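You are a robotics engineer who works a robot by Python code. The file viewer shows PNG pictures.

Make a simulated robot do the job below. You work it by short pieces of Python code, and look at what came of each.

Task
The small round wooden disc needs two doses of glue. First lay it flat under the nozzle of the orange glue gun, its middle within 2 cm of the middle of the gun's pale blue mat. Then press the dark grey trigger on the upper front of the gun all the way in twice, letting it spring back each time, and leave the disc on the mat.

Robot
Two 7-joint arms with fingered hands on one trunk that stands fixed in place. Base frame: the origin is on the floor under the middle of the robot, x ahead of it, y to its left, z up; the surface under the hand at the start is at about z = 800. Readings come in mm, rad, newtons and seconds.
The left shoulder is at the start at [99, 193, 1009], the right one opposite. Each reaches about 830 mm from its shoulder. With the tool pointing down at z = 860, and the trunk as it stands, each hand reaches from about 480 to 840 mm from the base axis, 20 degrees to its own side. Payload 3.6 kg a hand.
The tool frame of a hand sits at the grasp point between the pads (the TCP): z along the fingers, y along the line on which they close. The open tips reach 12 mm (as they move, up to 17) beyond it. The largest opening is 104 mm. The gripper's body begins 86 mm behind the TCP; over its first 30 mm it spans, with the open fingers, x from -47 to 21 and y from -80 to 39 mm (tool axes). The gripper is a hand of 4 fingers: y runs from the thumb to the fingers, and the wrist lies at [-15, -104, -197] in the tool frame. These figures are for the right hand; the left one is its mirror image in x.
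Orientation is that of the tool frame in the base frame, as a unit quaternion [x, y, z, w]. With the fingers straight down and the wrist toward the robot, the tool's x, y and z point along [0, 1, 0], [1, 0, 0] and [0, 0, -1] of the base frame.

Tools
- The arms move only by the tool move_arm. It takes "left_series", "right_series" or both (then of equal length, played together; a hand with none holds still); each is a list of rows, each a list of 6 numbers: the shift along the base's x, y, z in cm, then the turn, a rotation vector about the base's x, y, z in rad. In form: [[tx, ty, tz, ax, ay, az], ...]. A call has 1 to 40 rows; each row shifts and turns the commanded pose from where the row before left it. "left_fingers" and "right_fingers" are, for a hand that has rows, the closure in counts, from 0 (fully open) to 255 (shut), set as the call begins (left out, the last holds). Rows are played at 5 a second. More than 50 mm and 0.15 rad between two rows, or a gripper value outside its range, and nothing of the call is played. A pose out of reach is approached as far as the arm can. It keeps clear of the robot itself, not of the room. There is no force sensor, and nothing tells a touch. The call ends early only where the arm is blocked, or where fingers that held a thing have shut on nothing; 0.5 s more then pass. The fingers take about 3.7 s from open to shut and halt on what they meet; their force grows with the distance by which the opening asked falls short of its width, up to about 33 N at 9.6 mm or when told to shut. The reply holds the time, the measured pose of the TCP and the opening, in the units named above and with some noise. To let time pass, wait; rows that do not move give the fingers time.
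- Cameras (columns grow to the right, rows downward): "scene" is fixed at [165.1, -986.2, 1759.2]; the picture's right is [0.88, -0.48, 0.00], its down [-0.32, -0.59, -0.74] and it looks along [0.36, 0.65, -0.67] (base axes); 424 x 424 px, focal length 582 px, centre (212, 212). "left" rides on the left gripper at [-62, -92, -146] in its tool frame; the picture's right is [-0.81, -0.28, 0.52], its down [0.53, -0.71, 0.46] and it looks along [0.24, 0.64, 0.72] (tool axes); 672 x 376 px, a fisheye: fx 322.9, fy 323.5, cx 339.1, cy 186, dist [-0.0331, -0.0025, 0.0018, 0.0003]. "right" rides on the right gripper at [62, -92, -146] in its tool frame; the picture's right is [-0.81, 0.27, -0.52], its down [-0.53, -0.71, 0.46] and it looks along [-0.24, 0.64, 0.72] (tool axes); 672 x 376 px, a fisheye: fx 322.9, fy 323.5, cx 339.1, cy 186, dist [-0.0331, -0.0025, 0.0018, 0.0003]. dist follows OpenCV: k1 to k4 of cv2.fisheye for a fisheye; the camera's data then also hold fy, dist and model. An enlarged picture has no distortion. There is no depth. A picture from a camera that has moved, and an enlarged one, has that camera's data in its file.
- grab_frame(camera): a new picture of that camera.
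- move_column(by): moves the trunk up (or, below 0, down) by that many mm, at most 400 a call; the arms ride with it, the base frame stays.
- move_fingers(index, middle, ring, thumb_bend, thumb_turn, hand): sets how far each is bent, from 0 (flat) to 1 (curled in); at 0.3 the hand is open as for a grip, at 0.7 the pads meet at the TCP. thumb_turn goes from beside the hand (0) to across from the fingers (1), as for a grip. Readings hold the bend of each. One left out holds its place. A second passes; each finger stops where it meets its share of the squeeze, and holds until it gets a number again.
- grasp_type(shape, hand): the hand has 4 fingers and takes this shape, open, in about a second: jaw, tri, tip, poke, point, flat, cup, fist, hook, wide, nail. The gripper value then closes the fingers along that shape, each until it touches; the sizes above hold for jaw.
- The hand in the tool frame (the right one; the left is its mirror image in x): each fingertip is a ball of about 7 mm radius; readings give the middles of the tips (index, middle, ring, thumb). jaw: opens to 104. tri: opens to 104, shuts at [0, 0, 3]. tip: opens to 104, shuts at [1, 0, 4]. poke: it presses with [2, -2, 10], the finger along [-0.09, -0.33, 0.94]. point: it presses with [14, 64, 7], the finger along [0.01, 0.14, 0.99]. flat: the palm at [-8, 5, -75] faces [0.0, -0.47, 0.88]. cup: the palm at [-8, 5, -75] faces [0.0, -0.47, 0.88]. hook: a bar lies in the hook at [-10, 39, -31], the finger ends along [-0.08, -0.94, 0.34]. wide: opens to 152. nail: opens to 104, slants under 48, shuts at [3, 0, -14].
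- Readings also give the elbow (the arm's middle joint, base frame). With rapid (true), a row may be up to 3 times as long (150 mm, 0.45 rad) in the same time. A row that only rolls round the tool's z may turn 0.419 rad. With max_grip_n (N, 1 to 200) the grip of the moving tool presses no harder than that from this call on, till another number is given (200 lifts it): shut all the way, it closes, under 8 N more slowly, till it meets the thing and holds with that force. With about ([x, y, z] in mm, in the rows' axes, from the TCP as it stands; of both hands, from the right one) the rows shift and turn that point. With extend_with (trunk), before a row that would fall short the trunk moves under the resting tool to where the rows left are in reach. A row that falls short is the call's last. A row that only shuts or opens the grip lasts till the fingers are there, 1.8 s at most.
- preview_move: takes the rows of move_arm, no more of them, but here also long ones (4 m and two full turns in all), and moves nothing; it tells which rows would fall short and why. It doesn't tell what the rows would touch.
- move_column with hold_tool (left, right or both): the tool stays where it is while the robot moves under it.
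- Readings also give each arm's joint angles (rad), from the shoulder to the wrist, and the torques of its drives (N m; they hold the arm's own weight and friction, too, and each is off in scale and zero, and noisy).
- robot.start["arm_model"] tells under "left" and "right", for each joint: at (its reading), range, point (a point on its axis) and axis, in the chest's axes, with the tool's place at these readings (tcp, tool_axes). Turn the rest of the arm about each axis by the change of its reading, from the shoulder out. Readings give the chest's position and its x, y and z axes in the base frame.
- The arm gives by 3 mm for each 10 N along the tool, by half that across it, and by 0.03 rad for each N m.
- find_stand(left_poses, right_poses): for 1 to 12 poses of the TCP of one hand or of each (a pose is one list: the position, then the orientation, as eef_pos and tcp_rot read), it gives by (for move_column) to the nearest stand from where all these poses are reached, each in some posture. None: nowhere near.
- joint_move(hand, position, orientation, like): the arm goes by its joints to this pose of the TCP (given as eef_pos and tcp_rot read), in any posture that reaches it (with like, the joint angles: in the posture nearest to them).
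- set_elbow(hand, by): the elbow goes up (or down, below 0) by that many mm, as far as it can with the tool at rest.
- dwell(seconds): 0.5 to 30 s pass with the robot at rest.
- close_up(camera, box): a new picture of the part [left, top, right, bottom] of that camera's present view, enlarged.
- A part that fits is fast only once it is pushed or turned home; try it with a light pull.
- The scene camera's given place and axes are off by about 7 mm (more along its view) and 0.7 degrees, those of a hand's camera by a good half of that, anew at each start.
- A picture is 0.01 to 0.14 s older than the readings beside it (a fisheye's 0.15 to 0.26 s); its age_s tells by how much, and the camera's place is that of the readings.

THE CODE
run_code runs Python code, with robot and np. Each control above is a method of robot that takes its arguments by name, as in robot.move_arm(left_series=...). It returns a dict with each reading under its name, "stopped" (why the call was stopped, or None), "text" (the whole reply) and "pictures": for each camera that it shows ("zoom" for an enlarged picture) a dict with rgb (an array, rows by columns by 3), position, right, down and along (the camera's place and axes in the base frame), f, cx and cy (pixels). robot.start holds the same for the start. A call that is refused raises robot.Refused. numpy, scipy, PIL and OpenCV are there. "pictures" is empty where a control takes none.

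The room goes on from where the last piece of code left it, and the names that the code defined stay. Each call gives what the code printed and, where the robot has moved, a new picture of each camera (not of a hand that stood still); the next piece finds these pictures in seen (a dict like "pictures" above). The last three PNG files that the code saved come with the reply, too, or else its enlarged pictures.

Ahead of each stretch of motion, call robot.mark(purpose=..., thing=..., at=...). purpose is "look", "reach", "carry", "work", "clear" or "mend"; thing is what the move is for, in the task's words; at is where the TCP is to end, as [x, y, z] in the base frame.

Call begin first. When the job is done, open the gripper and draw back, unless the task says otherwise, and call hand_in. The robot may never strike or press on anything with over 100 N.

Request:
begin()

```text
The code runs in /workdir/runs/start0.
clock: 0.0
left_eef_pos: [496.4, -7.6, 1041.1]
left_tcp_rot: [0.707, 0.707, 0.0, 0.0]
left_grip_width: 103.5
left_shape: jaw
left_bend: [0.3, 0.3, 0.3, 0.3, 0.97]
left_fingertips: [[-5.8, 58.3, 3.3], [11.4, 58.7, 3.9], [27.9, 60.3, 0.2], [0.8, -58.4, 1.8]]
left_joint angles: [2.463, 0.298, -1.065, 1.817, 1.253, -2.011, 1.346]
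left_joint torques: [12.35, 0.42, 8.77, -1.49, -0.37, 0.23, 0.15]
left_elbow: [392.8, 259.1, 1096.5]
right_eef_pos: [374.2, -405.0, 1052.5]
right_tcp_rot: [0.707, 0.707, 0.0, 0.0]
right_grip_width: 103.5
right_shape: jaw
right_bend: [0.3, 0.3, 0.3, 0.3, 0.97]
right_fingertips: [[6.7, 58.3, 3.2], [-11.0, 59.4, 4.6], [-27.8, 59.0, 0.2], [0.2, -59.2, 2.7]]
right_joint angles: [0.482, 1.532, 1.141, 2.007, -1.456, 1.874, -2.721]
right_joint torques: [4.13, 11.75, 5.06, -1.23, -0.28, -0.61, 0.22]
right_elbow: [113.0, -504.8, 1021.5]
trunk travel left (down, up): [-236.0, 300.0]
chest position: [83.9, -0.5, 1020.6]
chest axes: [[0.7938, 0.0, -0.6082], [0.0, 1.0, 0.0], [0.6082, 0.0, 0.7938]]
at 0 s; pictures: scene, right, left
```

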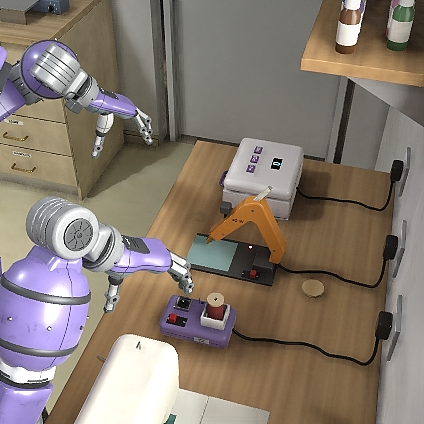

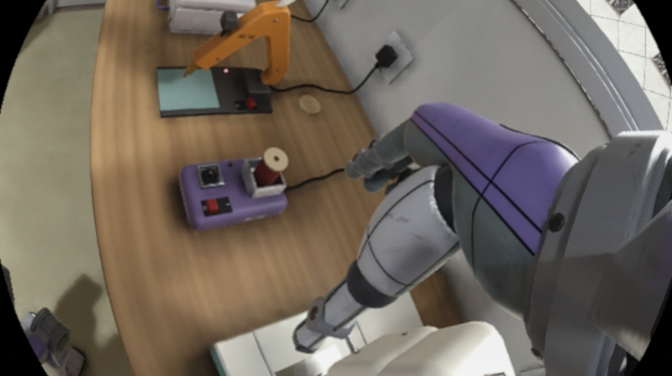

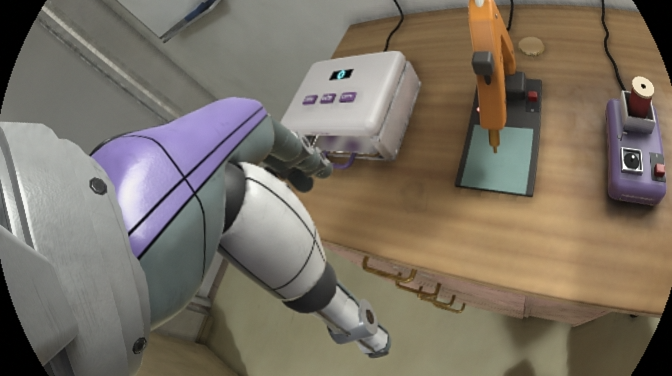

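```python
import numpy as np, cv2
from PIL import Image
s=robot.start
print(s.keys())
for k,p in s['pictures'].items():
    print(k,{a:(b if a!='rgb' else b.shape) for a,b in p.items()})
print(s['arm_model'])
z1=robot.close_up(camera='scene',box=[180,175,340,335])
z2=robot.close_up(camera='left',box=[430,0,590,210])
z3=robot.close_up(camera='right',box=[145,0,345,130])
for z in (z1,z2,z3):
    print(z['text'])
    print({a:(b if a!='rgb' else b.shape) for a,b in z['pictures']['zoom'].items()})
```

```text
dict_keys(['stopped', 'text', 'clock', 'left_eef_pos', 'left_tcp_rot', 'left_grip_width', 'left_shape', 'left_bend', 'left_fingertips', 'left_joint angles', 'left_joint torques', 'left_elbow', 'right_eef_pos', 'right_tcp_rot', 'right_grip_width', 'right_shape', 'right_bend', 'right_fingertips', 'right_joint angles', 'right_joint torques', 'right_elbow', 'trunk travel left (down, up)', 'chest position', 'chest axes', 'pictures', 'arm_model'])
scene {'position': array([ 165.1, -986.2, 1759.2]), 'right': array([ 0.8774, -0.4798,  0.    ]), 'down': array([-0.3205, -0.5862, -0.7441]), 'along': array([ 0.357 ,  0.6529, -0.6681]), 'f': 582.5, 'cx': 212.0, 'cy': 212.0, 'age_s': 0.074, 'rgb': (424, 424, 3)}
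right {'position': array([ 280.6, -341.8, 1197.2]), 'right': array([ 0.2748, -0.8103,  0.5177]), 'down': array([-0.7124, -0.5332, -0.4563]), 'along': array([ 0.6457, -0.2434, -0.7237]), 'f': 322.9, 'cx': 339.1, 'cy': 186.0, 'fy': 323.5, 'dist': array([-0.0331, -0.0025,  0.0018,  0.0003]), 'model': 'fisheye', 'age_s': 0.213, 'rgb': (376, 672, 3)}
left {'position': array([ 404.7,  -69.8, 1186.9]), 'right': array([-0.2753, -0.8106, -0.5168]), 'down': array([-0.713 ,  0.5327, -0.4559]), 'along': array([ 0.645 ,  0.2429, -0.7246]), 'f': 322.9, 'cx': 339.1, 'cy': 186.0, 'fy': 323.5, 'dist': array([-0.0331, -0.0025,  0.0018,  0.0003]), 'model': 'fisheye', 'age_s': 0.197, 'rgb': (376, 672, 3)}
{'left': {'at': [2.46353, 0.29828, -1.06465, 1.81654, 1.25245, -2.0101, 1.34635], 'range': [[-1.15192, 2.96706], [-0.40143, 2.56563], [-2.56563, 2.56563], [0.03491, 2.51327], [-2.86234, 2.86234], [-2.00713, 2.00713], [-3.00197, 3.00197]], 'point': [[20.0, 124.6, 0.0], [20.0, 192.6, 0.0], [76.1, 220.1, 69.7], [200.8, 259.9, 246.9], [183.4, 181.0, 300.0], [113.8, 8.2, 360.3], [166.8, 8.2, 345.6]], 'axis': [[0.0, -1.0, 0.0], [-0.7788, 0.0, 0.6273], [-0.5996, -0.2939, -0.7444], [0.7705, -0.4634, -0.4377], [0.3556, 0.8824, -0.3081], [-0.2612, -0.2227, -0.9392], [-0.9634, -0.0001, 0.268]], 'slides': [False, False, False, False, False, False, False], 'tcp': [316.6, -6.8, 267.3], 'tool_axes': [[-0.0001, 1.0, 0.0], [0.7938, 0.0001, 0.6082], [0.6082, 0.0, -0.7938]]}, 'right': {'at': [0.48171, 1.53188, 1.14162, 2.00626, -1.45613, 1.87518, -2.72167], 'range': [[-1.15192, 2.96706], [-0.40143, 2.56563], [-2.56563, 2.56563], [0.03491, 2.51327], [-2.86234, 2.86234], [-2.00713, 2.00713], [-3.00197, 3.00197]], 'point': [[20.0, -124.6, 0.0], [20.0, -192.6, 0.0], [21.7, -286.1, -3.2], [24.1, -505.4, 18.4], [18.9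, -496.4, 114.4], [8.1, -420.1, 294.5], [61.1, -420.1, 279.8]], 'axis': [[0.0, -1.0, 0.0], [-0.8862, 0.0, -0.4634], [0.018, -0.9992, -0.0345], [-0.9985, -0.0162, -0.0529], [-0.0551, 0.3895, 0.9194], [-0.1086, 0.913, -0.3933], [0.9634, -0.0009, -0.268]], 'slides': [False, False, False, False, False, False, False], 'tcp': [210.9, -405.3, 201.4], 'tool_axes': [[0.0007, 1.0, -0.0006], [0.7938, -0.0002, 0.6082], [0.6082, -0.0009, -0.7938]]}}
2.65 times; it has an f, cx and cy of its own
{'position': array([ 165.1, -986.2, 1759.2]), 'right': array([ 0.8774, -0.4798,  0.    ]), 'down': array([-0.3205, -0.5862, -0.7441]), 'along': array([ 0.357 ,  0.6529, -0.6681]), 'f': 1543.5, 'cx': 84.8, 'cy': 98.0, 'age_s': 0.074, 'rgb': (424, 424, 3)}
2.03 times; it has an f, cx and cy of its own
{'position': array([ 404.7,  -69.8, 1186.9]), 'right': array([-0.2753, -0.8106, -0.5168]), 'down': array([-0.713 ,  0.5327, -0.4559]), 'along': array([ 0.645 ,  0.2429, -0.7246]), 'f': 656.2, 'cx': -170.3, 'cy': 607.9, 'age_s': 0.197, 'rgb': (672, 672, 3)}
2.45 times; it has an f, cx and cy of its own
{'position': array([ 280.6, -341.8, 1197.2]), 'right': array([ 0.2748, -0.8103,  0.5177]), 'down': array([-0.7124, -0.5332, -0.4563]), 'along': array([ 0.6457, -0.2434, -0.7237]), 'f': 792.5, 'cx': 655.2, 'cy': 718.8, 'age_s': 0.213, 'rgb': (672, 672, 3)}
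at 0 s; pictures: 002_zoom.png, 003_zoom.png, 004_zoom.png
```

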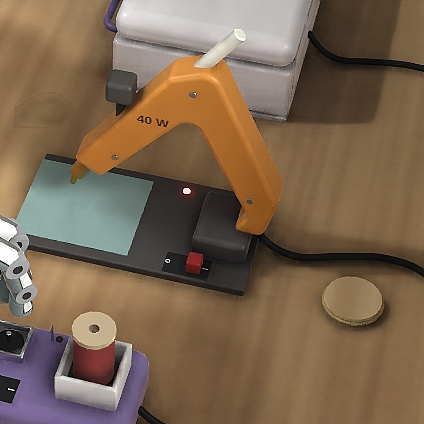

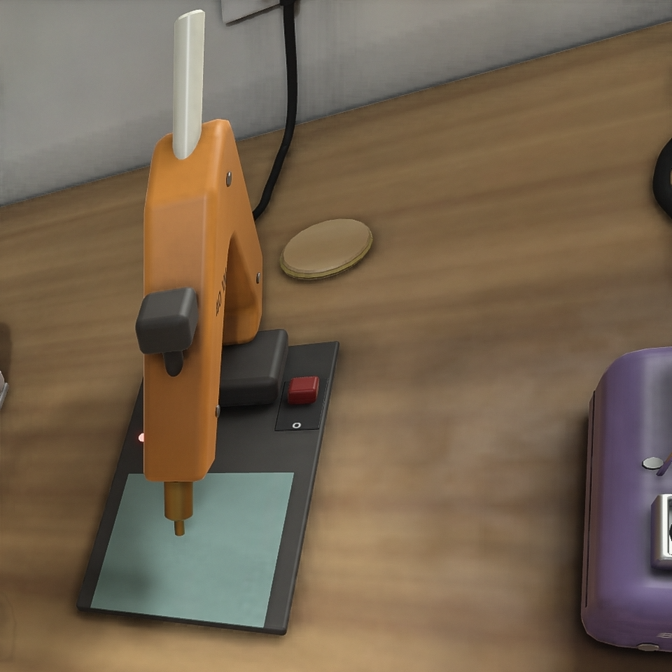

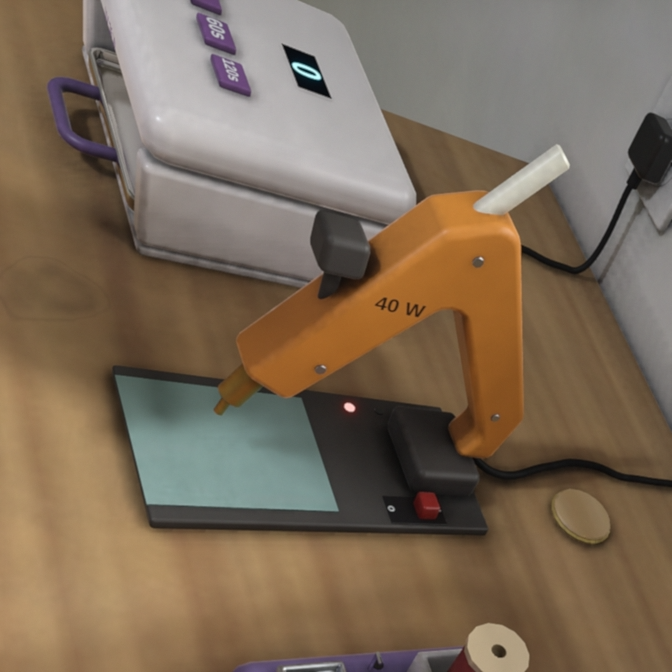

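```python
Z1,Z2,Z3=[z['pictures']['zoom'] for z in (z1,z2,z3)]
def ray(p,u,v):
    if p.get('model')=='fisheye':
        K=np.array([[p['f'],0,p['cx']],[0,p['fy'],p['cy']],[0,0,1.]])
        x,y=cv2.fisheye.undistortPoints(np.array([[[u,v]]],float),K,np.array(p['dist'],float))[0,0]
    else:
        x,y=(u-p['cx'])/p['f'],(v-p['cy'])/p['f']
    d=p['right']*x+p['down']*y+p['along']
    return np.array(p['position'],float),d/np.linalg.norm(d)
def proj(p,X):
    d=np.array(X,float)-p['position']
    c=np.array([d@p['right'],d@p['down'],d@p['along']])
    if p.get('model')=='fisheye':
        r=np.hypot(c[0],c[1]);th=np.arctan2(r,c[2]);k=p['dist']
        td=th*(1+k[0]*th**2+k[1]*th**4+k[2]*th**6+k[3]*th**8)
        return np.array([p['f']*td*c[0]/r+p['cx'],p['fy']*td*c[1]/r+p['cy']])
    return np.array([p['f']*c[0]/c[2]+p['cx'],p['f']*c[1]/c[2]+p['cy']])
def tri(obs):
    A=np.zeros((3,3));b=np.zeros(3);R=[]
    for p,uv in obs:
        o,d=ray(p,*uv);M=np.eye(3)-np.outer(d,d);A+=M;b+=M@o;R.append((o,M))
    X=np.linalg.solve(A,b)
    return X,[round(float(np.linalg.norm(M@(X-o))),1) for o,M in R]
def onz(p,uv,z):
    o,d=ray(p,*uv);return o+d*(z-o[2])/d[2]
np.set_printoptions(precision=3,suppress=True)
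F={'matFL':[(46,160),(91,607),(115,375)],'matBL':[(153,180),(128,474),(301,398)],'matBR':[(130,253),(294,473),(338,511)],'matFR':[None,(264,627),(148,504)],
'noz':[(73,181),(180,533),(218,413)],'disc':[(353,298),(326,246),(582,514)],'s1':[(115,156),(218,411),(320,369)],'s2':[(193,94),(229,178),(478,261)],'s3':[(249,201),(259,278),(496,417)],
'stick':[(239,35),(191,14),(562,157)],'led':[(186,190),(141,437),(349,407)],'red':[(195,260),(304,386),(428,501)],'trig':[(121,86),(167,320),(341,244)],'spool':[(94,328),None,(498,651)]}
for k,v in F.items():
    print(k,*tri([(p,uv) for p,uv in zip((Z1,Z2,Z3),v) if uv]))
z4=robot.close_up(camera='scene',box=[195,180,266,251])
z5=robot.close_up(camera='left',box=[455,35,515,95])
z6=robot.close_up(camera='right',box=[200,0,260,60])
```

```text
matFL [ 615.733 -104.167  807.553] [10.8, 7.0, 3.9]
matBL [ 685.03  -173.317  809.403] [10.4, 8.0, 2.9]
matBR [ 624.473 -237.073  807.052] [9.4, 6.7, 2.8]
matFR [ 558.55  -166.765  808.41 ] [1.1, 1.1]
noz [ 611.368 -163.917  834.462] [10.4, 7.6, 3.0]
disc [ 761.822 -361.902  803.491] [10.6, 8.2, 2.7]
s1 [ 628.309 -202.663  888.647] [9.3, 7.2, 2.4]
s2 [ 670.793 -244.394  970.167] [7.9, 7.0, 1.5]
s3 [ 708.366 -280.916  869.221] [10.2, 7.7, 2.7]
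stick [ 701.388 -254.106 1023.786] [7.2, 7.6, 1.2]
led [ 705.4   -195.735  808.125] [11.2, 8.9, 2.6]
red [ 665.17  -274.448  816.013] [11.3, 7.8, 3.6]
trig [ 638.281 -192.011  951.656] [8.6, 7.3, 2.5]
spool [ 519.474 -358.528  898.379] [7.2, 7.2]
at 0 s; pictures: 005_zoom.png, 006_zoom.png, 007_zoom.png
```

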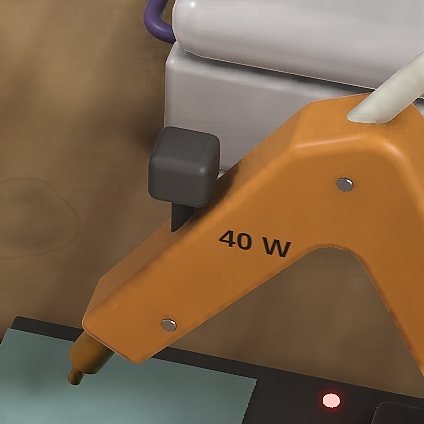

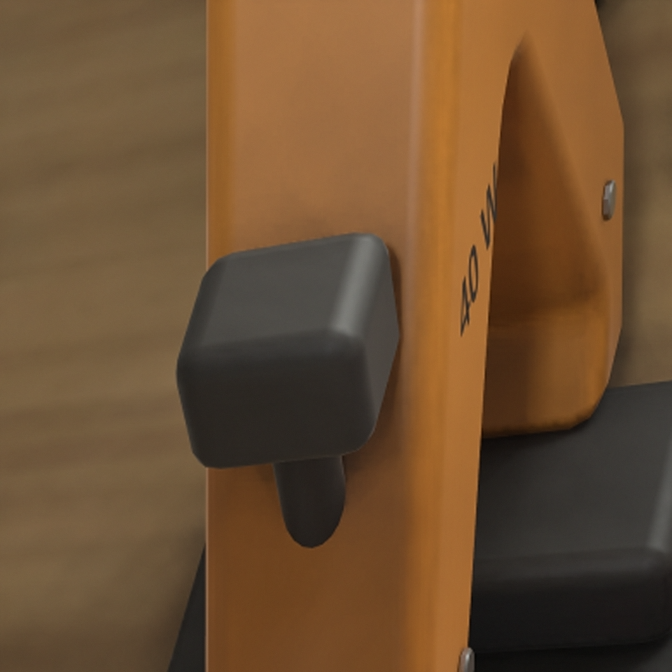

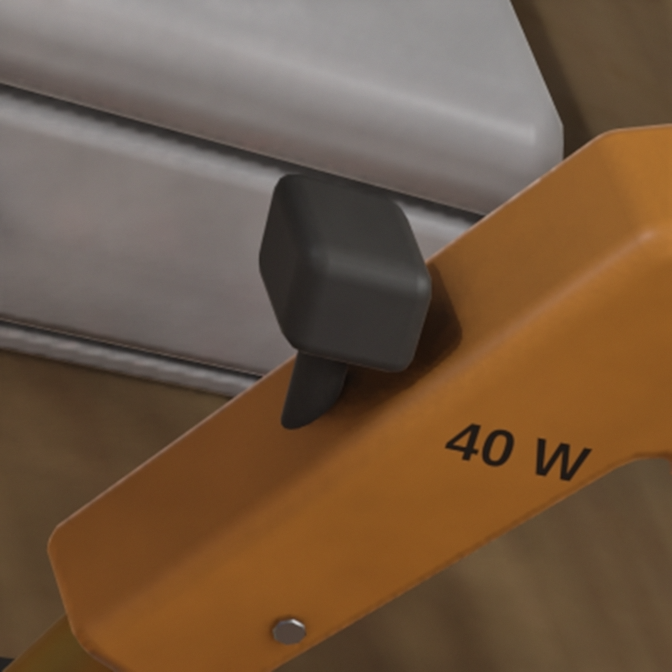

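```python
Z4,Z5,Z6=[z['pictures']['zoom'] for z in (z4,z5,z6)]
Z7=robot.close_up(camera='scene',box=[278,253,349,324])['pictures']['zoom']
Z8=robot.close_up(camera='left',box=[505,20,560,75])['pictures']['zoom']
Z9=robot.close_up(camera='right',box=[280,75,340,135])['pictures']['zoom']
```

```text
at 0 s; pictures: 008_zoom.png, 009_zoom.png, 010_zoom.png
```

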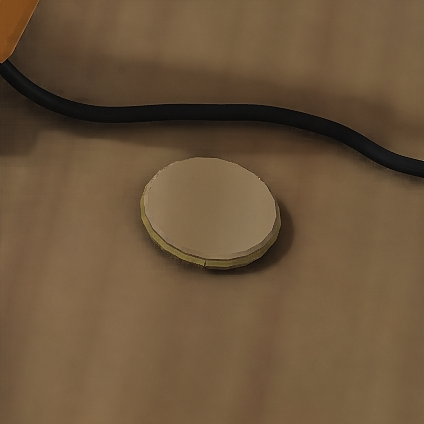

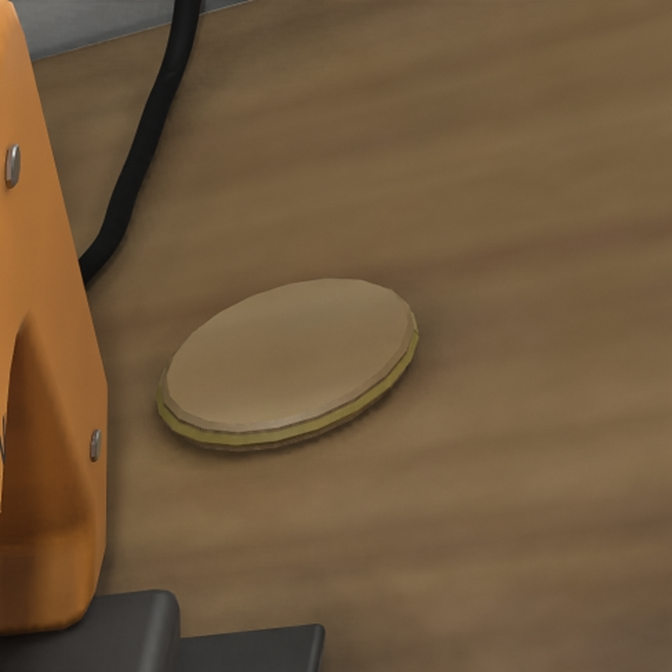

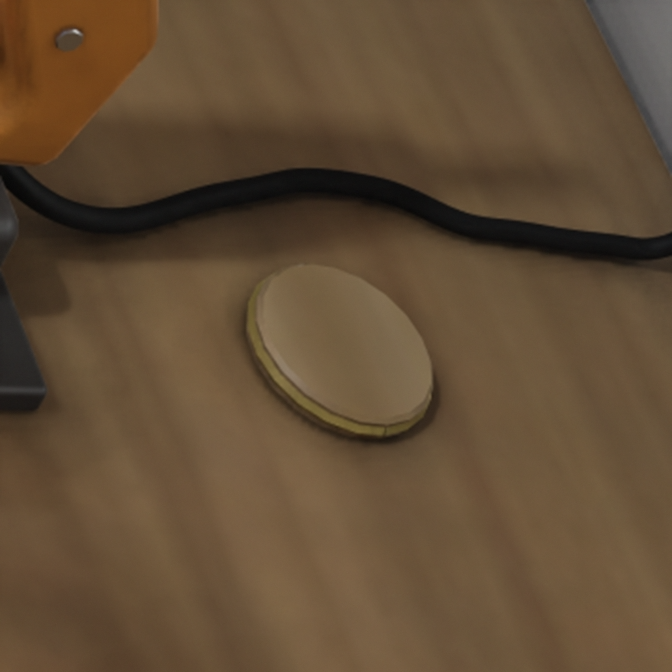

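```python
from scipy.spatial.transform import Rotation as Rot
ZA=robot.close_up(camera='scene',box=[80,85,165,170])['pictures']['zoom']
ZB=robot.close_up(camera='scene',box=[95,225,200,330])['pictures']['zoom']
def tips(r,h):
    return np.array(r[h+'_eef_pos'])+Rot.from_quat(r[h+'_tcp_rot']).apply(np.array(r[h+'_fingertips']))
def draw(p,pts,name,scale=1,rad=None):
    im=cv2.resize(np.ascontiguousarray(p['rgb']).astype(np.uint8),None,fx=scale,fy=scale,interpolation=cv2.INTER_CUBIC)
    for X in pts:
        u=proj(p,X)*scale
        rr=2 if rad is None else int(scale*rad*p['f']/((np.array(X)-p['position'])@p['along']))
        cv2.circle(im,(int(round(u[0])),int(round(u[1]))),abs(rr),(255,0,0),1)
    Image.fromarray(im).save(name)
draw(ZA,tips(s,'left'),'a.png',2,7);draw(ZB,tips(s,'right'),'b.png',2,7)
draw(s['pictures']['right'],tips(s,'right'),'c.png',2,7)
print([proj(ZA,x)*2 for x in tips(s,'left')],[proj(ZB,x)*2 for x in tips(s,'right')],[proj(s['pictures']['right'],x)*2 for x in tips(s,'right')])
```

```text
[array([738.962, 534.593]), array([708.115, 496.644]), array([682.704, 443.114]), array([217.081, 666.207])] [array([710.883, 377.996]), array([755.507, 438.41 ]), array([791.668, 480.554]), array([180.38 , 615.908])] [array([710.47 , 340.718]), array([749.313, 368.253]), array([793.225, 388.799]), array([613.846, 683.393])]
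at 0 s; pictures: a.png, b.png, c.png
```

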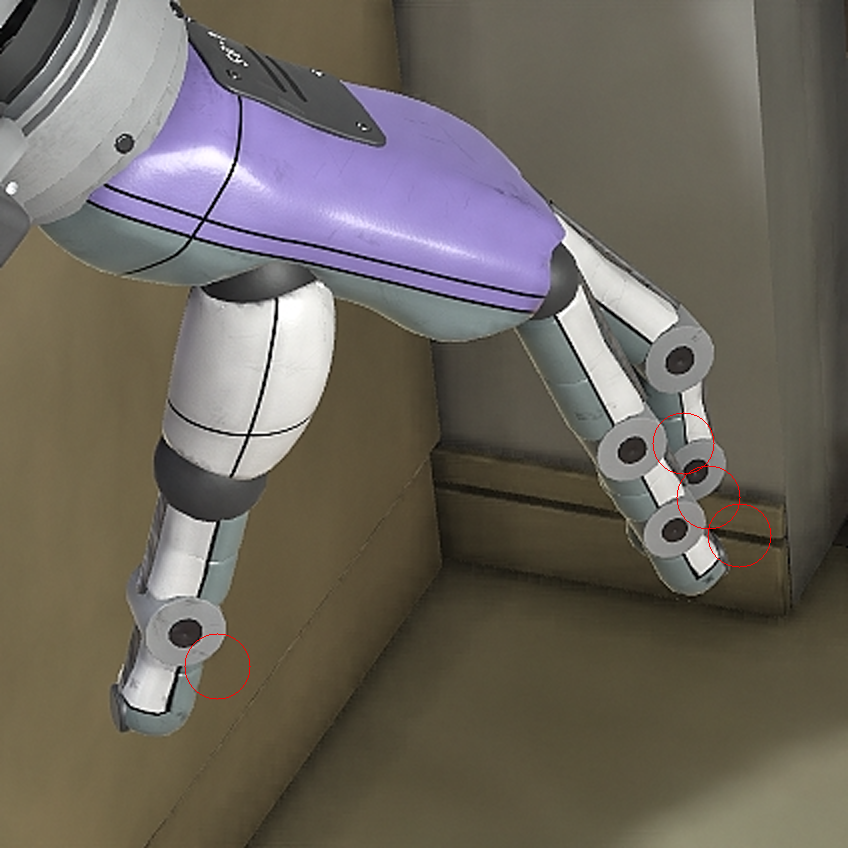

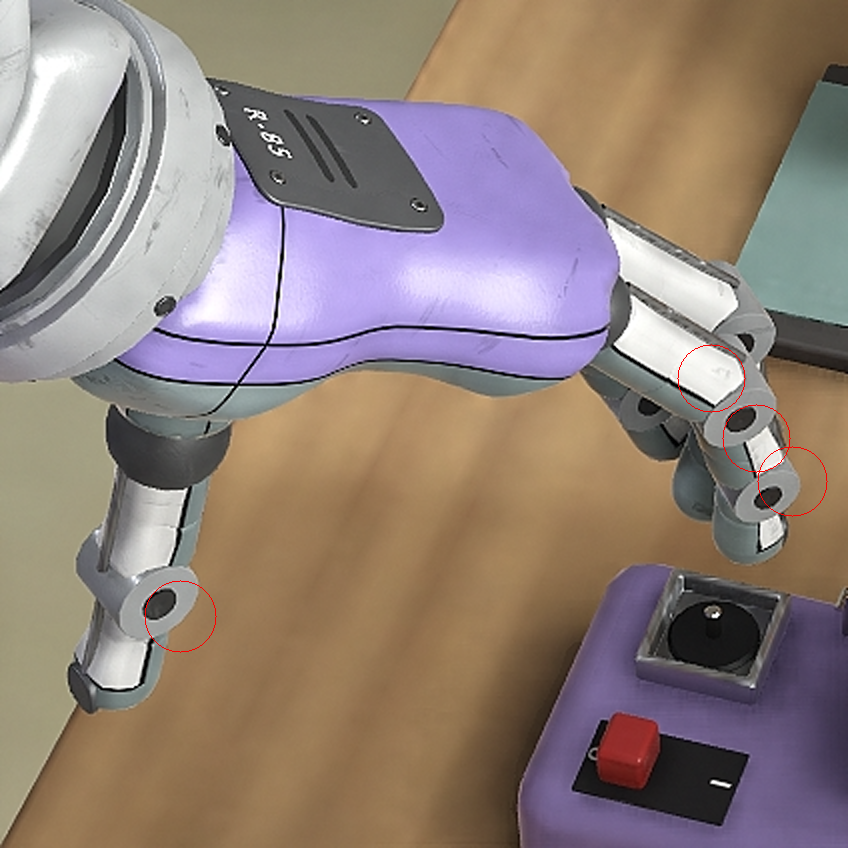

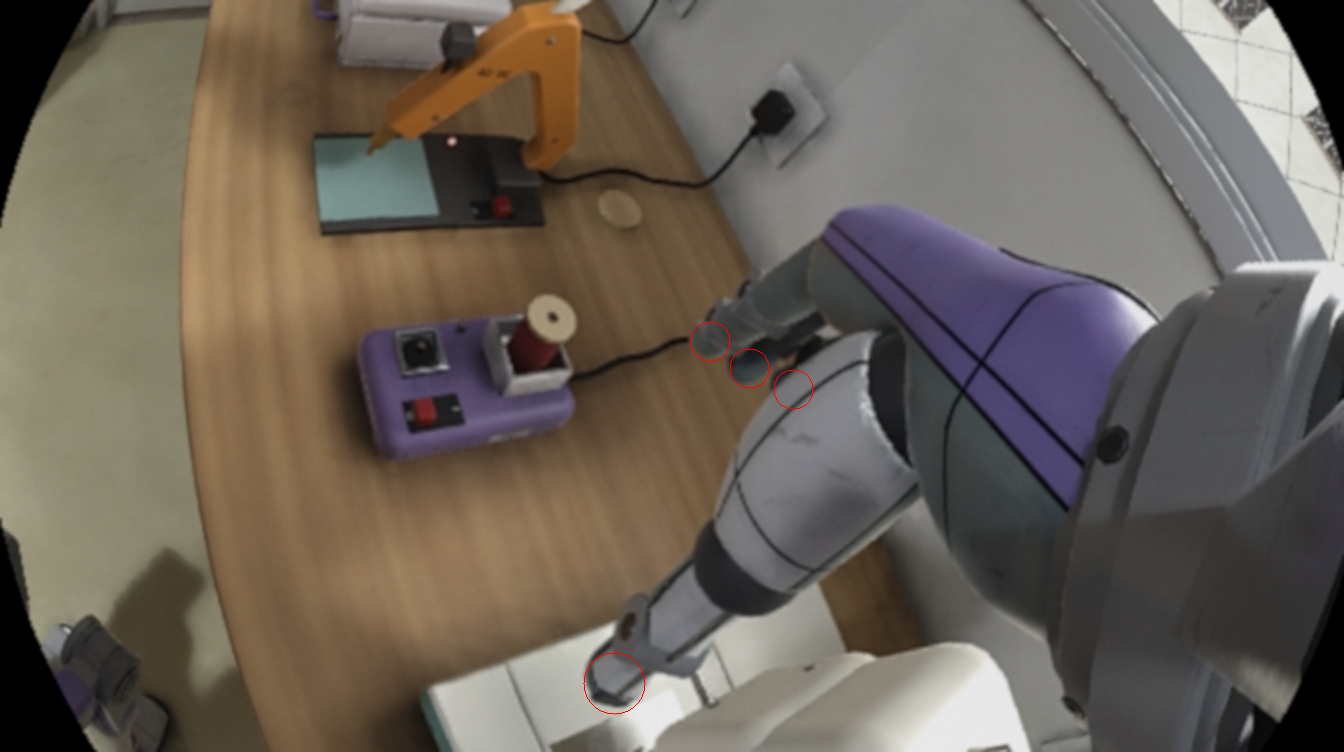

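```python
from scipy.optimize import least_squares
def corr(p,c):
    q=dict(p);B=np.array([p['right'],p['down'],p['along']]).T
    B2=B@Rot.from_rotvec(c[3:]).as_matrix()
    q['position']=p['position']+B@c[:3];q['right'],q['down'],q['along']=B2.T
    return q
OBS=[] # cam,pic,uv,name,sigma
for k,v in F.items():
    if k in('trig','red','disc'):continue
    for c,p,uv in zip('slr',(Z1,Z2,Z3),v):
        if uv:OBS.append((c,p,uv,k,1.2))
OBS+= [('s',Z7,(209.5,206),'disc',2.5),('l',Z8,(290,351),'disc',3),('r',Z9,(346,341),'disc',3)]
KN=[('s',ZA,(345,281.5),tips(s,'left')[0],3),('s',ZA,(76,351.5),tips(s,'left')[3],3),('s',ZB,(375,265),tips(s,'right')[2],3),('s',ZB,(352.5,243.5),tips(s,'right')[1],3),('s',ZB,(330,214),tips(s,'right')[0],3),('s',ZB,(58.5,337.5),tips(s,'right')[3],3),
('r',s['pictures']['right'],(355,170),tips(s,'right')[0],2),('r',s['pictures']['right'],(374,183),tips(s,'right')[1],2),('r',s['pictures']['right'],(308,339),tips(s,'right')[3],3)]
def BA(OBS,KN,extra=None):
    names=sorted({o[3] for o in OBS})
    X0=[tri([(o[1],o[2]) for o in OBS if o[3]==n])[0] for n in names]
    sig={'s':np.array([5,5,9,.009,.009,.009]),'l':np.array([2.5,2.5,4,.005,.005,.005]),'r':np.array([2.5,2.5,4,.005,.005,.005])}
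    def un(x):
        return {c:x[6*i:6*i+6]*sig[c] for i,c in enumerate('slr')},dict(zip(names,x[18:].reshape(-1,3)))
    def f(x):
        C,X=un(x);r=list(x[:18])
        for c,p,uv,n,sg in OBS:r+=list((proj(corr(p,C[c]),X[n])-uv)/sg)
        for c,p,uv,P,sg in KN:r+=list((proj(corr(p,C[c]),P)-uv)/sg)
        zz=np.array([X[n][2] for n in names if n.startswith('mat')]);r+=list((zz-zz.mean())/.3)
        return r
    o=least_squares(f,np.r_[np.zeros(18),np.ravel(X0)])
    print('cost',o.cost,len(o.fun)-len(o.x))
    cov=np.linalg.inv(o.jac.T@o.jac);sd=np.sqrt(np.diag(cov))[18:].reshape(-1,3)
    C,X=un(o.x)
    for n,d in zip(names,sd):print(n,X[n].round(1),d.round(1))
    print(C)
    return C,X
C,X=BA(OBS,KN)
mc=np.mean([X[k] for k in X if k.startswith('mat')],0);print('mat centre',mc)
ax=(X['matBL']+X['matBR']-X['matFL']-X['matFR'])/2;print(np.linalg.norm(ax),np.degrees(np.arctan2(ax[1],ax[0])))
ay=(X['matBL']-X['matBR']+X['matFL']-X['matFR'])/2;print(np.linalg.norm(ay),np.degrees(np.arctan2(ay[1],ay[0])))
p=corr(Z7,C['s']);print('disc dia',np.linalg.norm(onz(p,(140,208),X['disc'][2]-3)-onz(p,(280,217),X['disc'][2]-3)))
```

```text
cost 15.787589048003433 54
disc [ 764.9 -360.7  806.1] [2.7 1.4 2.8]
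led [ 711.1 -194.1  807.6] [2.4 1.8 2.9]
matBL [ 690.8 -171.6  808.6] [2.3 1.8 2.8]
matBR [ 628.2 -235.5  808.6] [1.9 1.5 2.7]
matFL [ 620.3 -102.2  808.6] [1.9 2.1 2.8]
matFR [ 557.1 -166.   808.7] [1.5 1.7 2.8]
noz [ 616.6 -162.1  834.3] [1.8 1.8 2.7]
s1 [ 633.6 -201.   888.2] [1.8 1.5 2.2]
s2 [ 676.5 -243.2  969.4] [1.8 1.3 1.8]
s3 [ 713.4 -279.5  869.2] [2.2 1.4 2.4]
spool [ 528.4 -355.8  898.2] [1.4 1.  1.9]
stick [ 707.5 -253.3 1023.3] [1.9 1.3 1.6]
{'s': array([ 3.894, -3.054, 16.631,  0.005,  0.005, -0.002]), 'l': array([ 1.261,  0.856,  2.892, -0.001,  0.003,  0.004]), 'r': array([-0.352,  0.601, -2.62 ,  0.002,  0.002, -0.   ])}
mat centre [ 624.083 -168.822  808.618]
99.14754450992521 -44.418947911180084
89.62643520552996 45.42050352818225
disc dia 49.72809280954389
at 0 s; pictures: none, as the robot has not moved
```

```python
an=np.radians(-44.5);A=np.array([np.cos(an),np.sin(an),0]);B=np.array([-np.sin(an),np.cos(an),0]);UP=np.array([0,0,1.])
O=np.array([mc[0],mc[1],0])
def G(a,b,z):return O+a*A+b*B+z*UP
def toG(P):d=np.array(P)-O;return np.stack([d@A,d@B,d@UP],-1)
for k in X:print(k,toG(X[k]).round(1))
def ortho(p,fn,xs,ys):
    xx,yy=np.meshgrid(xs,ys);P=fn(xx[...,None],yy[...,None]);d=P-p['position']
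    u=p['f']*(d@p['right'])/(d@p['along'])+p['cx'];v=p['f']*(d@p['down'])/(d@p['along'])+p['cy']
    im=cv2.remap(np.ascontiguousarray(p['rgb']),u.astype('f4'),v.astype('f4'),cv2.INTER_LINEAR)
    for i,x in enumerate(xs):
        if abs(x/20-round(x/20))<1e-6: im[::4,i]=(0,255,255);cv2.putText(im,str(int(round(x))),(i+2,12),0,.4,(255,255,255))
    for i,y in enumerate(ys):
        if abs(y/20-round(y/20))<1e-6: im[i,::4]=(0,255,255);cv2.putText(im,str(int(round(y))),(2,i-2),0,.4,(255,255,255))
    return im
xs=np.arange(-180,540)/3;ys=np.arange(3120,2370,-1)/3
i1=ortho(corr(Z3,C['r']),lambda a,z:G(a,-15,z),xs,ys);i2=ortho(corr(Z1,C['s']),lambda a,z:G(a,-15,z),xs,ys)
Image.fromarray(np.hstack([i1,i2])).save('a.png')
ZC=robot.close_up(camera='scene',box=[0,20,170,190])['pictures']['zoom']
ZD=robot.close_up(camera='scene',box=[0,180,244,424])['pictures']['zoom']
Image.fromarray(np.hstack([ZC['rgb'],ZD['rgb']])).resize((1696,848)).save('b.png')
```

```text
disc [234.9 -38.2 806.1]
led [ 79.8  43.  807.6]
matBL [ 49.5  44.8 808.6]
matBR [ 49.6 -44.7 808.6]
matFL [-49.4  44.8 808.6]
matFR [-49.7 -45.  808.7]
noz [-10.   -0.5 834.3]
s1 [ 29.3 -16.3 888.2]
s2 [ 89.5 -16.3 969.4]
s3 [141.3 -16.3 869.2]
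spool [  62.8 -200.4  898.2]
stick [ 118.7   -1.8 1023.3]
at 0 s; pictures: a.png, b.png
```

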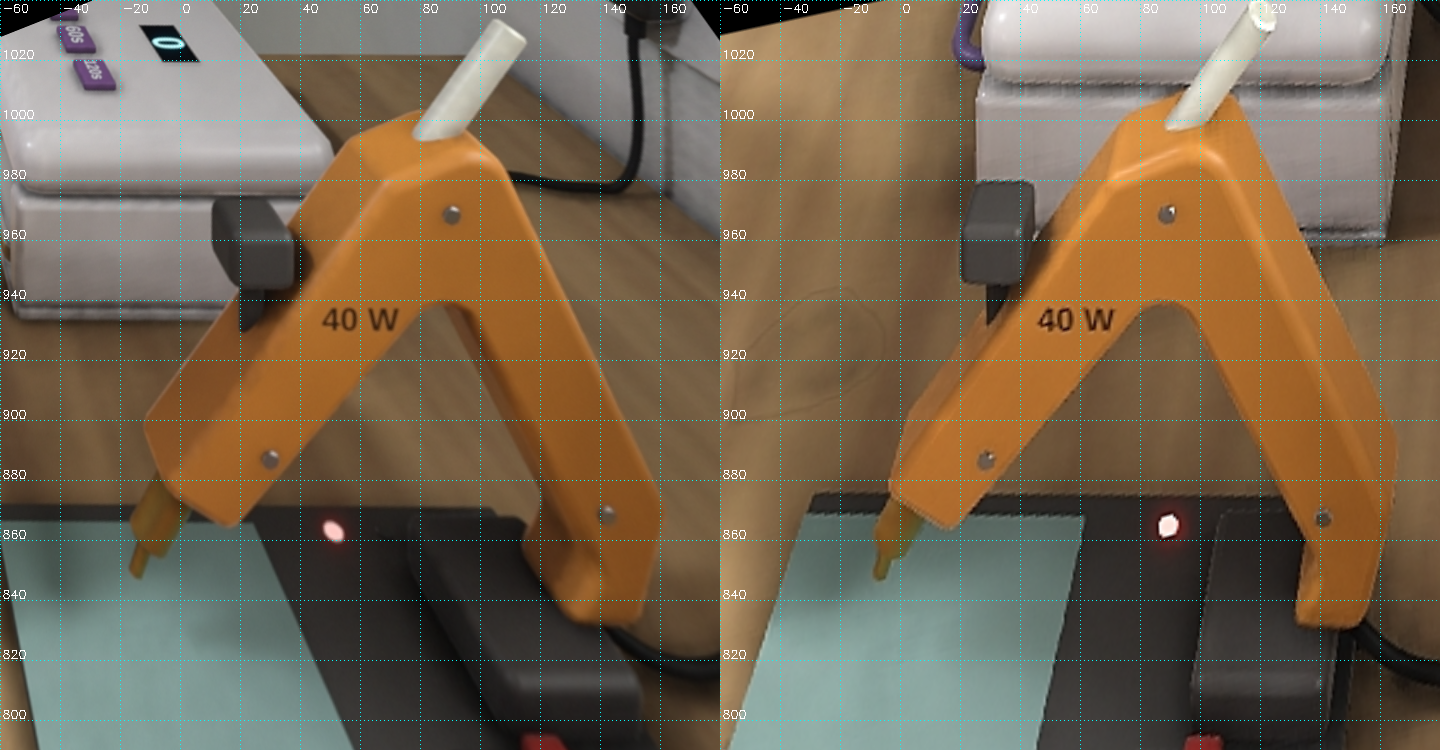

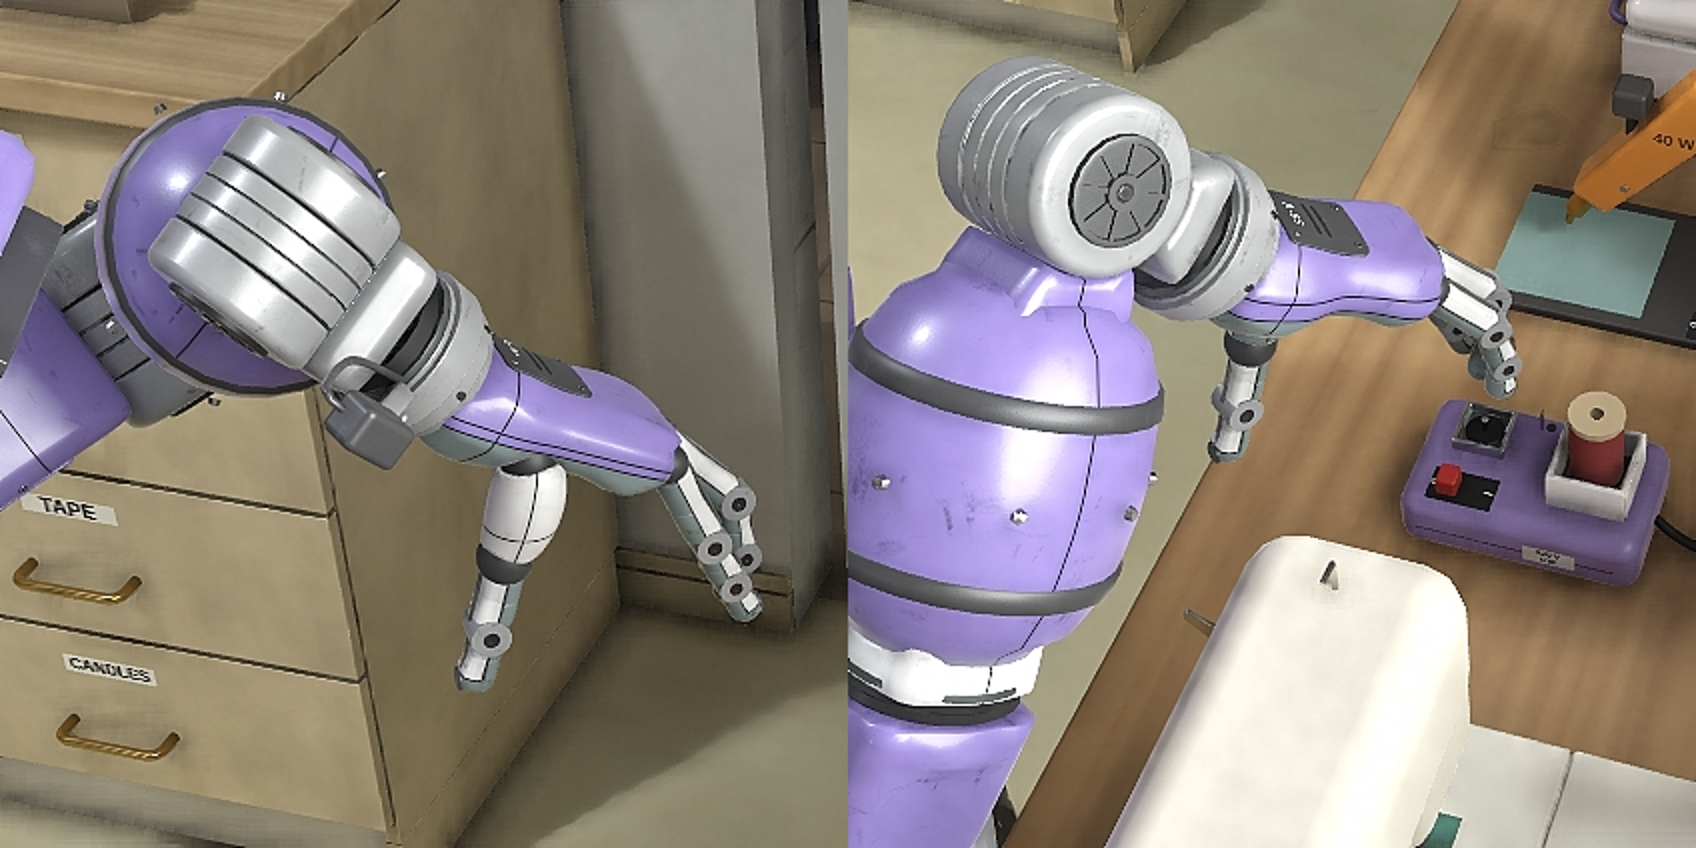

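```python
PR=corr(s['pictures']['right'],C['r']);PL=corr(s['pictures']['left'],C['l']);PS=corr(s['pictures']['scene'],C['s']);PD=corr(ZD,C['s'])
P,e=tri([(PD,(240.5,287)),(PR,(405,334))]);print('sew pin',P,e,toG(P))
zt=P[2]-3
for uv in [(205,272),(300,293),(310,345),(262,424),(135,424),(200,285)]:print(uv,toG(onz(PD,uv,zt-10)),onz(PD,uv,zt-10))
print('sew bed corner',toG(onz(PR,(213,345),850)),toG(onz(PS,(269,411),850)))
print('wall',[toG(onz(PS,uv,800)) for uv in [(390,175),(375,420)]],'front',[toG(onz(PS,uv,800)) for uv in [(197,141),(45,424)]])
print('winder',[toG(onz(PS,uv,835)) for uv in [(172,296),(237,309),(229,340),(160,326)]])
P,e=tri([(PS,(276,163)),(PL,(341,74))]);print('white box',P,e,toG(P))
print([toG(onz(PS,uv,P[2]-5)) for uv in [(223,180),(292,193),(303,148),(243,137)]])
print('cord',[toG(onz(corr(Z7,C['s']),uv,803)) for uv in [(10,75),(90,113),(210,112),(320,125),(420,168)]])
for z in (1200,1300,1400):print('shelf',z,[toG(onz(PS,uv,z)) for uv in [(302,60),(424,77),(324,0)]])
def ori(yaw,lean,pitch=0):
    y=np.array([np.cos(np.radians(yaw)),np.sin(np.radians(yaw)),0]);z=-UP;x=np.cross(y,z)
    return Rot.from_matrix(np.array([x,y,z]).T)*Rot.from_euler('y',lean,degrees=True)*Rot.from_euler('x',pitch,degrees=True)
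print(ori(0,30).as_matrix())
def pose(p,R):return [*map(float,p),*map(float,R.as_quat())]
for yw in(-20,-40,-60):
  print(yw,robot.find_stand(right_poses=[pose([765,-361,811],ori(yw,30)),pose(G(-10,0,820),ori(-70,30))])['text'])
```

```text
sew pin [ 337.624 -475.897 1035.848] [8.4, 8.4] [  10.914 -419.804 1035.848]
(205, 272) [ -32.912 -413.08  1022.848] [ 311.077 -440.384 1022.848]
(300, 293) [  53.64  -411.105 1022.848] [ 374.195 -499.64  1022.848]
(310, 345) [  77.689 -456.968 1022.848] [ 359.202 -549.209 1022.848]
(262, 424) [  63.823 -532.692 1022.848] [ 296.236 -593.499 1022.848]
(135, 424) [ -29.808 -559.267 1022.848] [ 210.827 -546.827 1022.848]
(200, 285) [ -31.797 -426.893 1022.848] [ 302.191 -451.017 1022.848]
sew bed corner [ -67.252 -380.008  850.   ] [ 203.785 -371.601  850.   ]
wall [array([374.063, 413.7  , 800.   ]), array([ 383.94 , -308.865,  800.   ])] front [array([-163.099,  422.468,  800.   ]), array([-168.744, -473.529,  800.   ])]
winder [array([ -37.813, -166.853,  835.   ]), array([  97.449, -163.151,  835.   ]), array([ 100.728, -239.762,  835.   ]), array([ -36.071, -244.672,  835.   ])]
white box [869.    -47.895 892.567] [0.2, 0.2] [ 89.928 257.916 892.567]
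[array([-19.306, 163.787, 887.567]), array([146.83 , 161.252, 887.567]), array([143.003, 346.625, 887.567]), array([-15.428, 352.263, 887.567])]
cord [array([154.104,   7.102, 803.   ]), array([185.987,  -3.619, 803.   ]), array([228.406,   9.02 , 803.   ]), array([268.175,  13.693, 803.   ]), array([305.63 ,   2.609, 803.   ])]
shelf 1200 [array([ 129.859,  201.858, 1200.   ]), array([ 367.64 ,  198.205, 1200.   ]), array([ 131.677,  524.15 , 1200.   ])]
shelf 1300 [array([ 150.844,    3.51 , 1300.   ]), array([ 345.421,    0.521, 1300.   ]), array([ 152.331,  267.242, 1300.   ])]
shelf 1400 [array([ 171.829, -194.837, 1400.   ]), array([ 323.201, -197.162, 1400.   ]), array([ 172.986,   10.335, 1400.   ])]
[[ 0.     1.     0.   ]
 [ 0.866  0.     0.5  ]
 [ 0.5    0.    -0.866]]
-20 by: -100.0
-40 by: -100.0
-60 by: -100.0
at 0 s; pictures: scene
```

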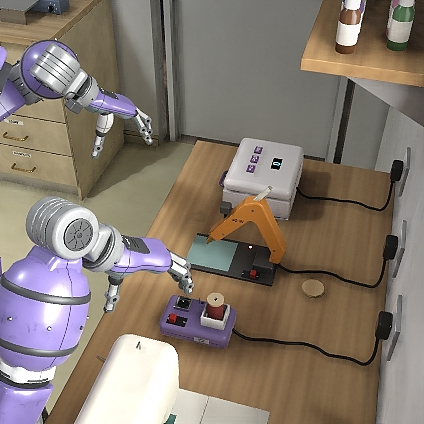

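```python
AM=s['arm_model']
def fk(h,q,chest=None):
    m=AM[h];cp,ca=(np.array(s['chest position']),np.array(s['chest axes']).T) if chest is None else chest
    Rm=np.eye(3);t=np.zeros(3);pts=[]
    for i in range(7):
        p=np.array(m['point'][i]);a=np.array(m['axis'][i]);a=a/np.linalg.norm(a)
        pts.append(Rm@p+t)
        Ri=Rot.from_rotvec(a*(q[i]-m['at'][i])).as_matrix()
        t=Rm@(p-Ri@p)+t;Rm=Rm@Ri
    tcp=Rm@np.array(m['tcp'])+t;Rt=Rm@np.array(m['tool_axes']).T
    return cp+ca@tcp,Rot.from_matrix(ca@Rt),cp+np.array(pts)@ca.T
def ik(h,p,R,q0,chest=None,ez=None):
    rg=np.array(AM[h]['range'])
    def f(q):
        a,b,pts=fk(h,q,chest);return np.r_[(a-p),300*(b*R.inv()).as_rotvec(),.3*(q-q0),0 if ez is None else .05*(pts[3][2]-ez)]
    o=least_squares(f,np.clip(q0,rg[:,0]+1e-3,rg[:,1]-1e-3),bounds=(rg[:,0],rg[:,1]))
    return o.x,np.linalg.norm(o.fun[:6])
q0=np.array(s['right_joint angles'])
print(fk('right',q0))
p0=np.array(s['right_eef_pos']);R0=Rot.from_quat(s['right_tcp_rot'])
def row(p,R,p2,R2):return [*((np.array(p2)-p)/10).tolist(),*(R2*R.inv()).as_rotvec().tolist()]
for nm,p,R in [('pick-20',[765,-361,811],ori(-20,30)),('pick-40',[765,-361,811],ori(-40,30)),('pick-60',[765,-361,811],ori(-60,30)),('place-70',G(-10,0,820),ori(-70,30)),('place-50',G(-10,0,820),ori(-50,30))]:
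    print(nm,robot.find_stand(right_poses=[pose(p,R)])['text'],'|',robot.preview_move(right_series=[row(p0,R0,p,R)])['text'])
    for ez in(1000,1060,1120):
        q,e=ik('right',np.array(p),R,q0,ez=ez);pts=fk('right',q)[2];print('  ',round(e,1),q.round(2),pts[3].round(),pts[5].round())
```

```text
(array([ 373.99 , -405.501, 1052.198]), Rotation.from_matrix(array([[-0.   ,  1.   ,  0.001],
                            [ 1.   ,  0.   , -0.001],
                            [-0.001,  0.001, -1.   ]])), array([[  99.776, -125.1  , 1008.436],
       [  99.776, -193.1  , 1008.436],
       [  99.182, -286.6  , 1004.873],
       [ 114.239, -505.898, 1020.579],
       [ 168.52 , -496.815, 1099.923],
       [ 269.496, -420.36 , 1249.367],
       [ 302.658, -420.344, 1205.487]]))
pick-20 by: -100.0 | every row is in reach
right fingertips at the last pose, as now bent (base frame): [[821.0, -375.0, 812.0], [817.0, -389.0, 802.0], [811.0, -404.0, 797.0], [709.0, -340.0, 810.0]]
   7.5 [-0.59  2.57  0.29  0.8  -2.86 -0.5  -0.28] [ 361. -356. 1069.] [ 622. -433.  971.]
   7.5 [-0.58  2.57  0.28  0.8  -2.86 -0.5  -0.28] [ 360. -356. 1069.] [ 621. -433.  971.]
   7.5 [-0.58  2.57  0.28  0.8  -2.86 -0.5  -0.28] [ 360. -356. 1069.] [ 621. -433.  971.]
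pick-40 by: -100.0 | every row is in reach
right fingertips at the last pose, as now bent (base frame): [[813.0, -393.0, 812.0], [804.0, -405.0, 802.0], [794.0, -418.0, 797.0], [719.0, -323.0, 810.0]]
   0.0 [-0.94  2.29  1.49  1.06 -1.88  0.73 -1.89] [ 327. -409. 1000.] [ 613. -379.  974.]
   0.0 [-0.62  2.39  0.82  1.06 -1.5   0.47 -1.84] [ 337. -391. 1060.] [ 613. -379.  974.]
   0.1 [-0.47  2.57  0.34  1.06 -0.9   0.25 -2.07] [ 353. -355. 1098.] [ 613. -379.  974.]
pick-60 by: -100.0 | every row is in reach
right fingertips at the last pose, as now bent (base frame): [[799.0, -408.0, 812.0], [787.0, -416.0, 802.0], [772.0, -425.0, 797.0], [735.0, -310.0, 810.0]]
   0.0 [-0.94  2.34  1.5   1.16 -2.23  0.98 -1.32] [ 337. -398. 1000.] [ 616. -326.  974.]
   0.0 [-0.64  2.42  0.9   1.16 -1.97  0.76 -1.15] [ 345. -381. 1060.] [ 616. -327.  974.]
   0.1 [-0.49  2.57  0.51  1.16 -1.75  0.57 -1.06] [ 355. -351. 1097.] [ 616. -327.  974.]
place-70 by: 0.0 | every row is in reach
right fingertips at the last pose, as now bent (base frame): [[642.0, -214.0, 821.0], [629.0, -220.0, 811.0], [613.0, -226.0, 806.0], [597.0, -106.0, 819.0]]
   0.0 [-0.94  2.46  1.52  1.94 -2.39  1.76 -0.54] [ 361. -367. 1000.] [ 476. -102.  983.]
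   0.0 [-0.68  2.51  1.2   1.94 -2.23  1.6  -0.39] [ 362. -357. 1060.] [ 476. -102.  983.]
   0.1 [-0.54  2.57  1.01  1.94 -2.14  1.48 -0.3 ] [ 361. -342. 1096.] [ 476. -102.  983.]
place-50 by: 0.0 | every row is in reach
right fingertips at the last pose, as now bent (base frame): [[658.0, -202.0, 821.0], [648.0, -212.0, 811.0], [635.0, -223.0, 806.0], [579.0, -116.0, 819.0]]
   0.0 [-0.95  2.29  1.52  2.03 -2.43  1.46 -0.84] [ 328. -408. 1000.] [ 464. -154.  983.]
   0.0 [-0.65  2.34  1.16  2.03 -2.34  1.3  -0.68] [ 331. -399. 1060.] [ 464. -154.  983.]
   0.0 [-0.39  2.46  0.82  2.03 -2.26  1.12 -0.5 ] [ 332. -372. 1120.] [ 464. -154.  983.]
at 0 s; pictures: scene
```

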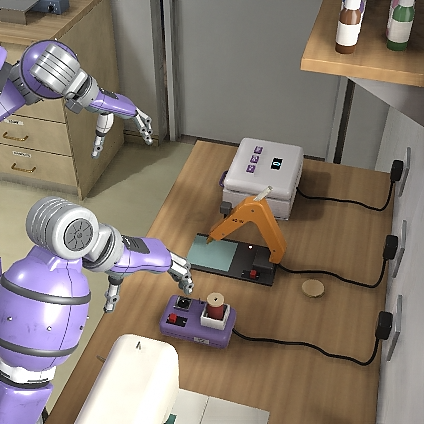

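```python
pv=robot.preview_move(right_series=[row(p0,R0,[765,-361,811],ori(-45,30))]);print(pv.keys())
ZE=robot.close_up(camera='right',box=[300,230,520,376])['pictures']['zoom']
ZF=robot.close_up(camera='scene',box=[70,304,190,424])['pictures']['zoom']
Image.fromarray(ZE['rgb']).save('a.png');Image.fromarray(ZF['rgb']).resize((848,848)).save('b.png')
pts=fk('right',q0)[2];ptl=fk('left',np.array(s['left_joint angles']))[2]
draw(PS,[P_[3]+(P_[5]-P_[3])*t for P_ in(pts,ptl) for t in(0,.25,.5,.75,1)],'c.png',2,65)
```

```text
dict_keys(['stopped', 'text', 'every row is in reach', 'right fingertips at the last pose, as now bent (base frame)', 'pictures'])
at 0 s; pictures: scene, a.png, b.png, c.png
```

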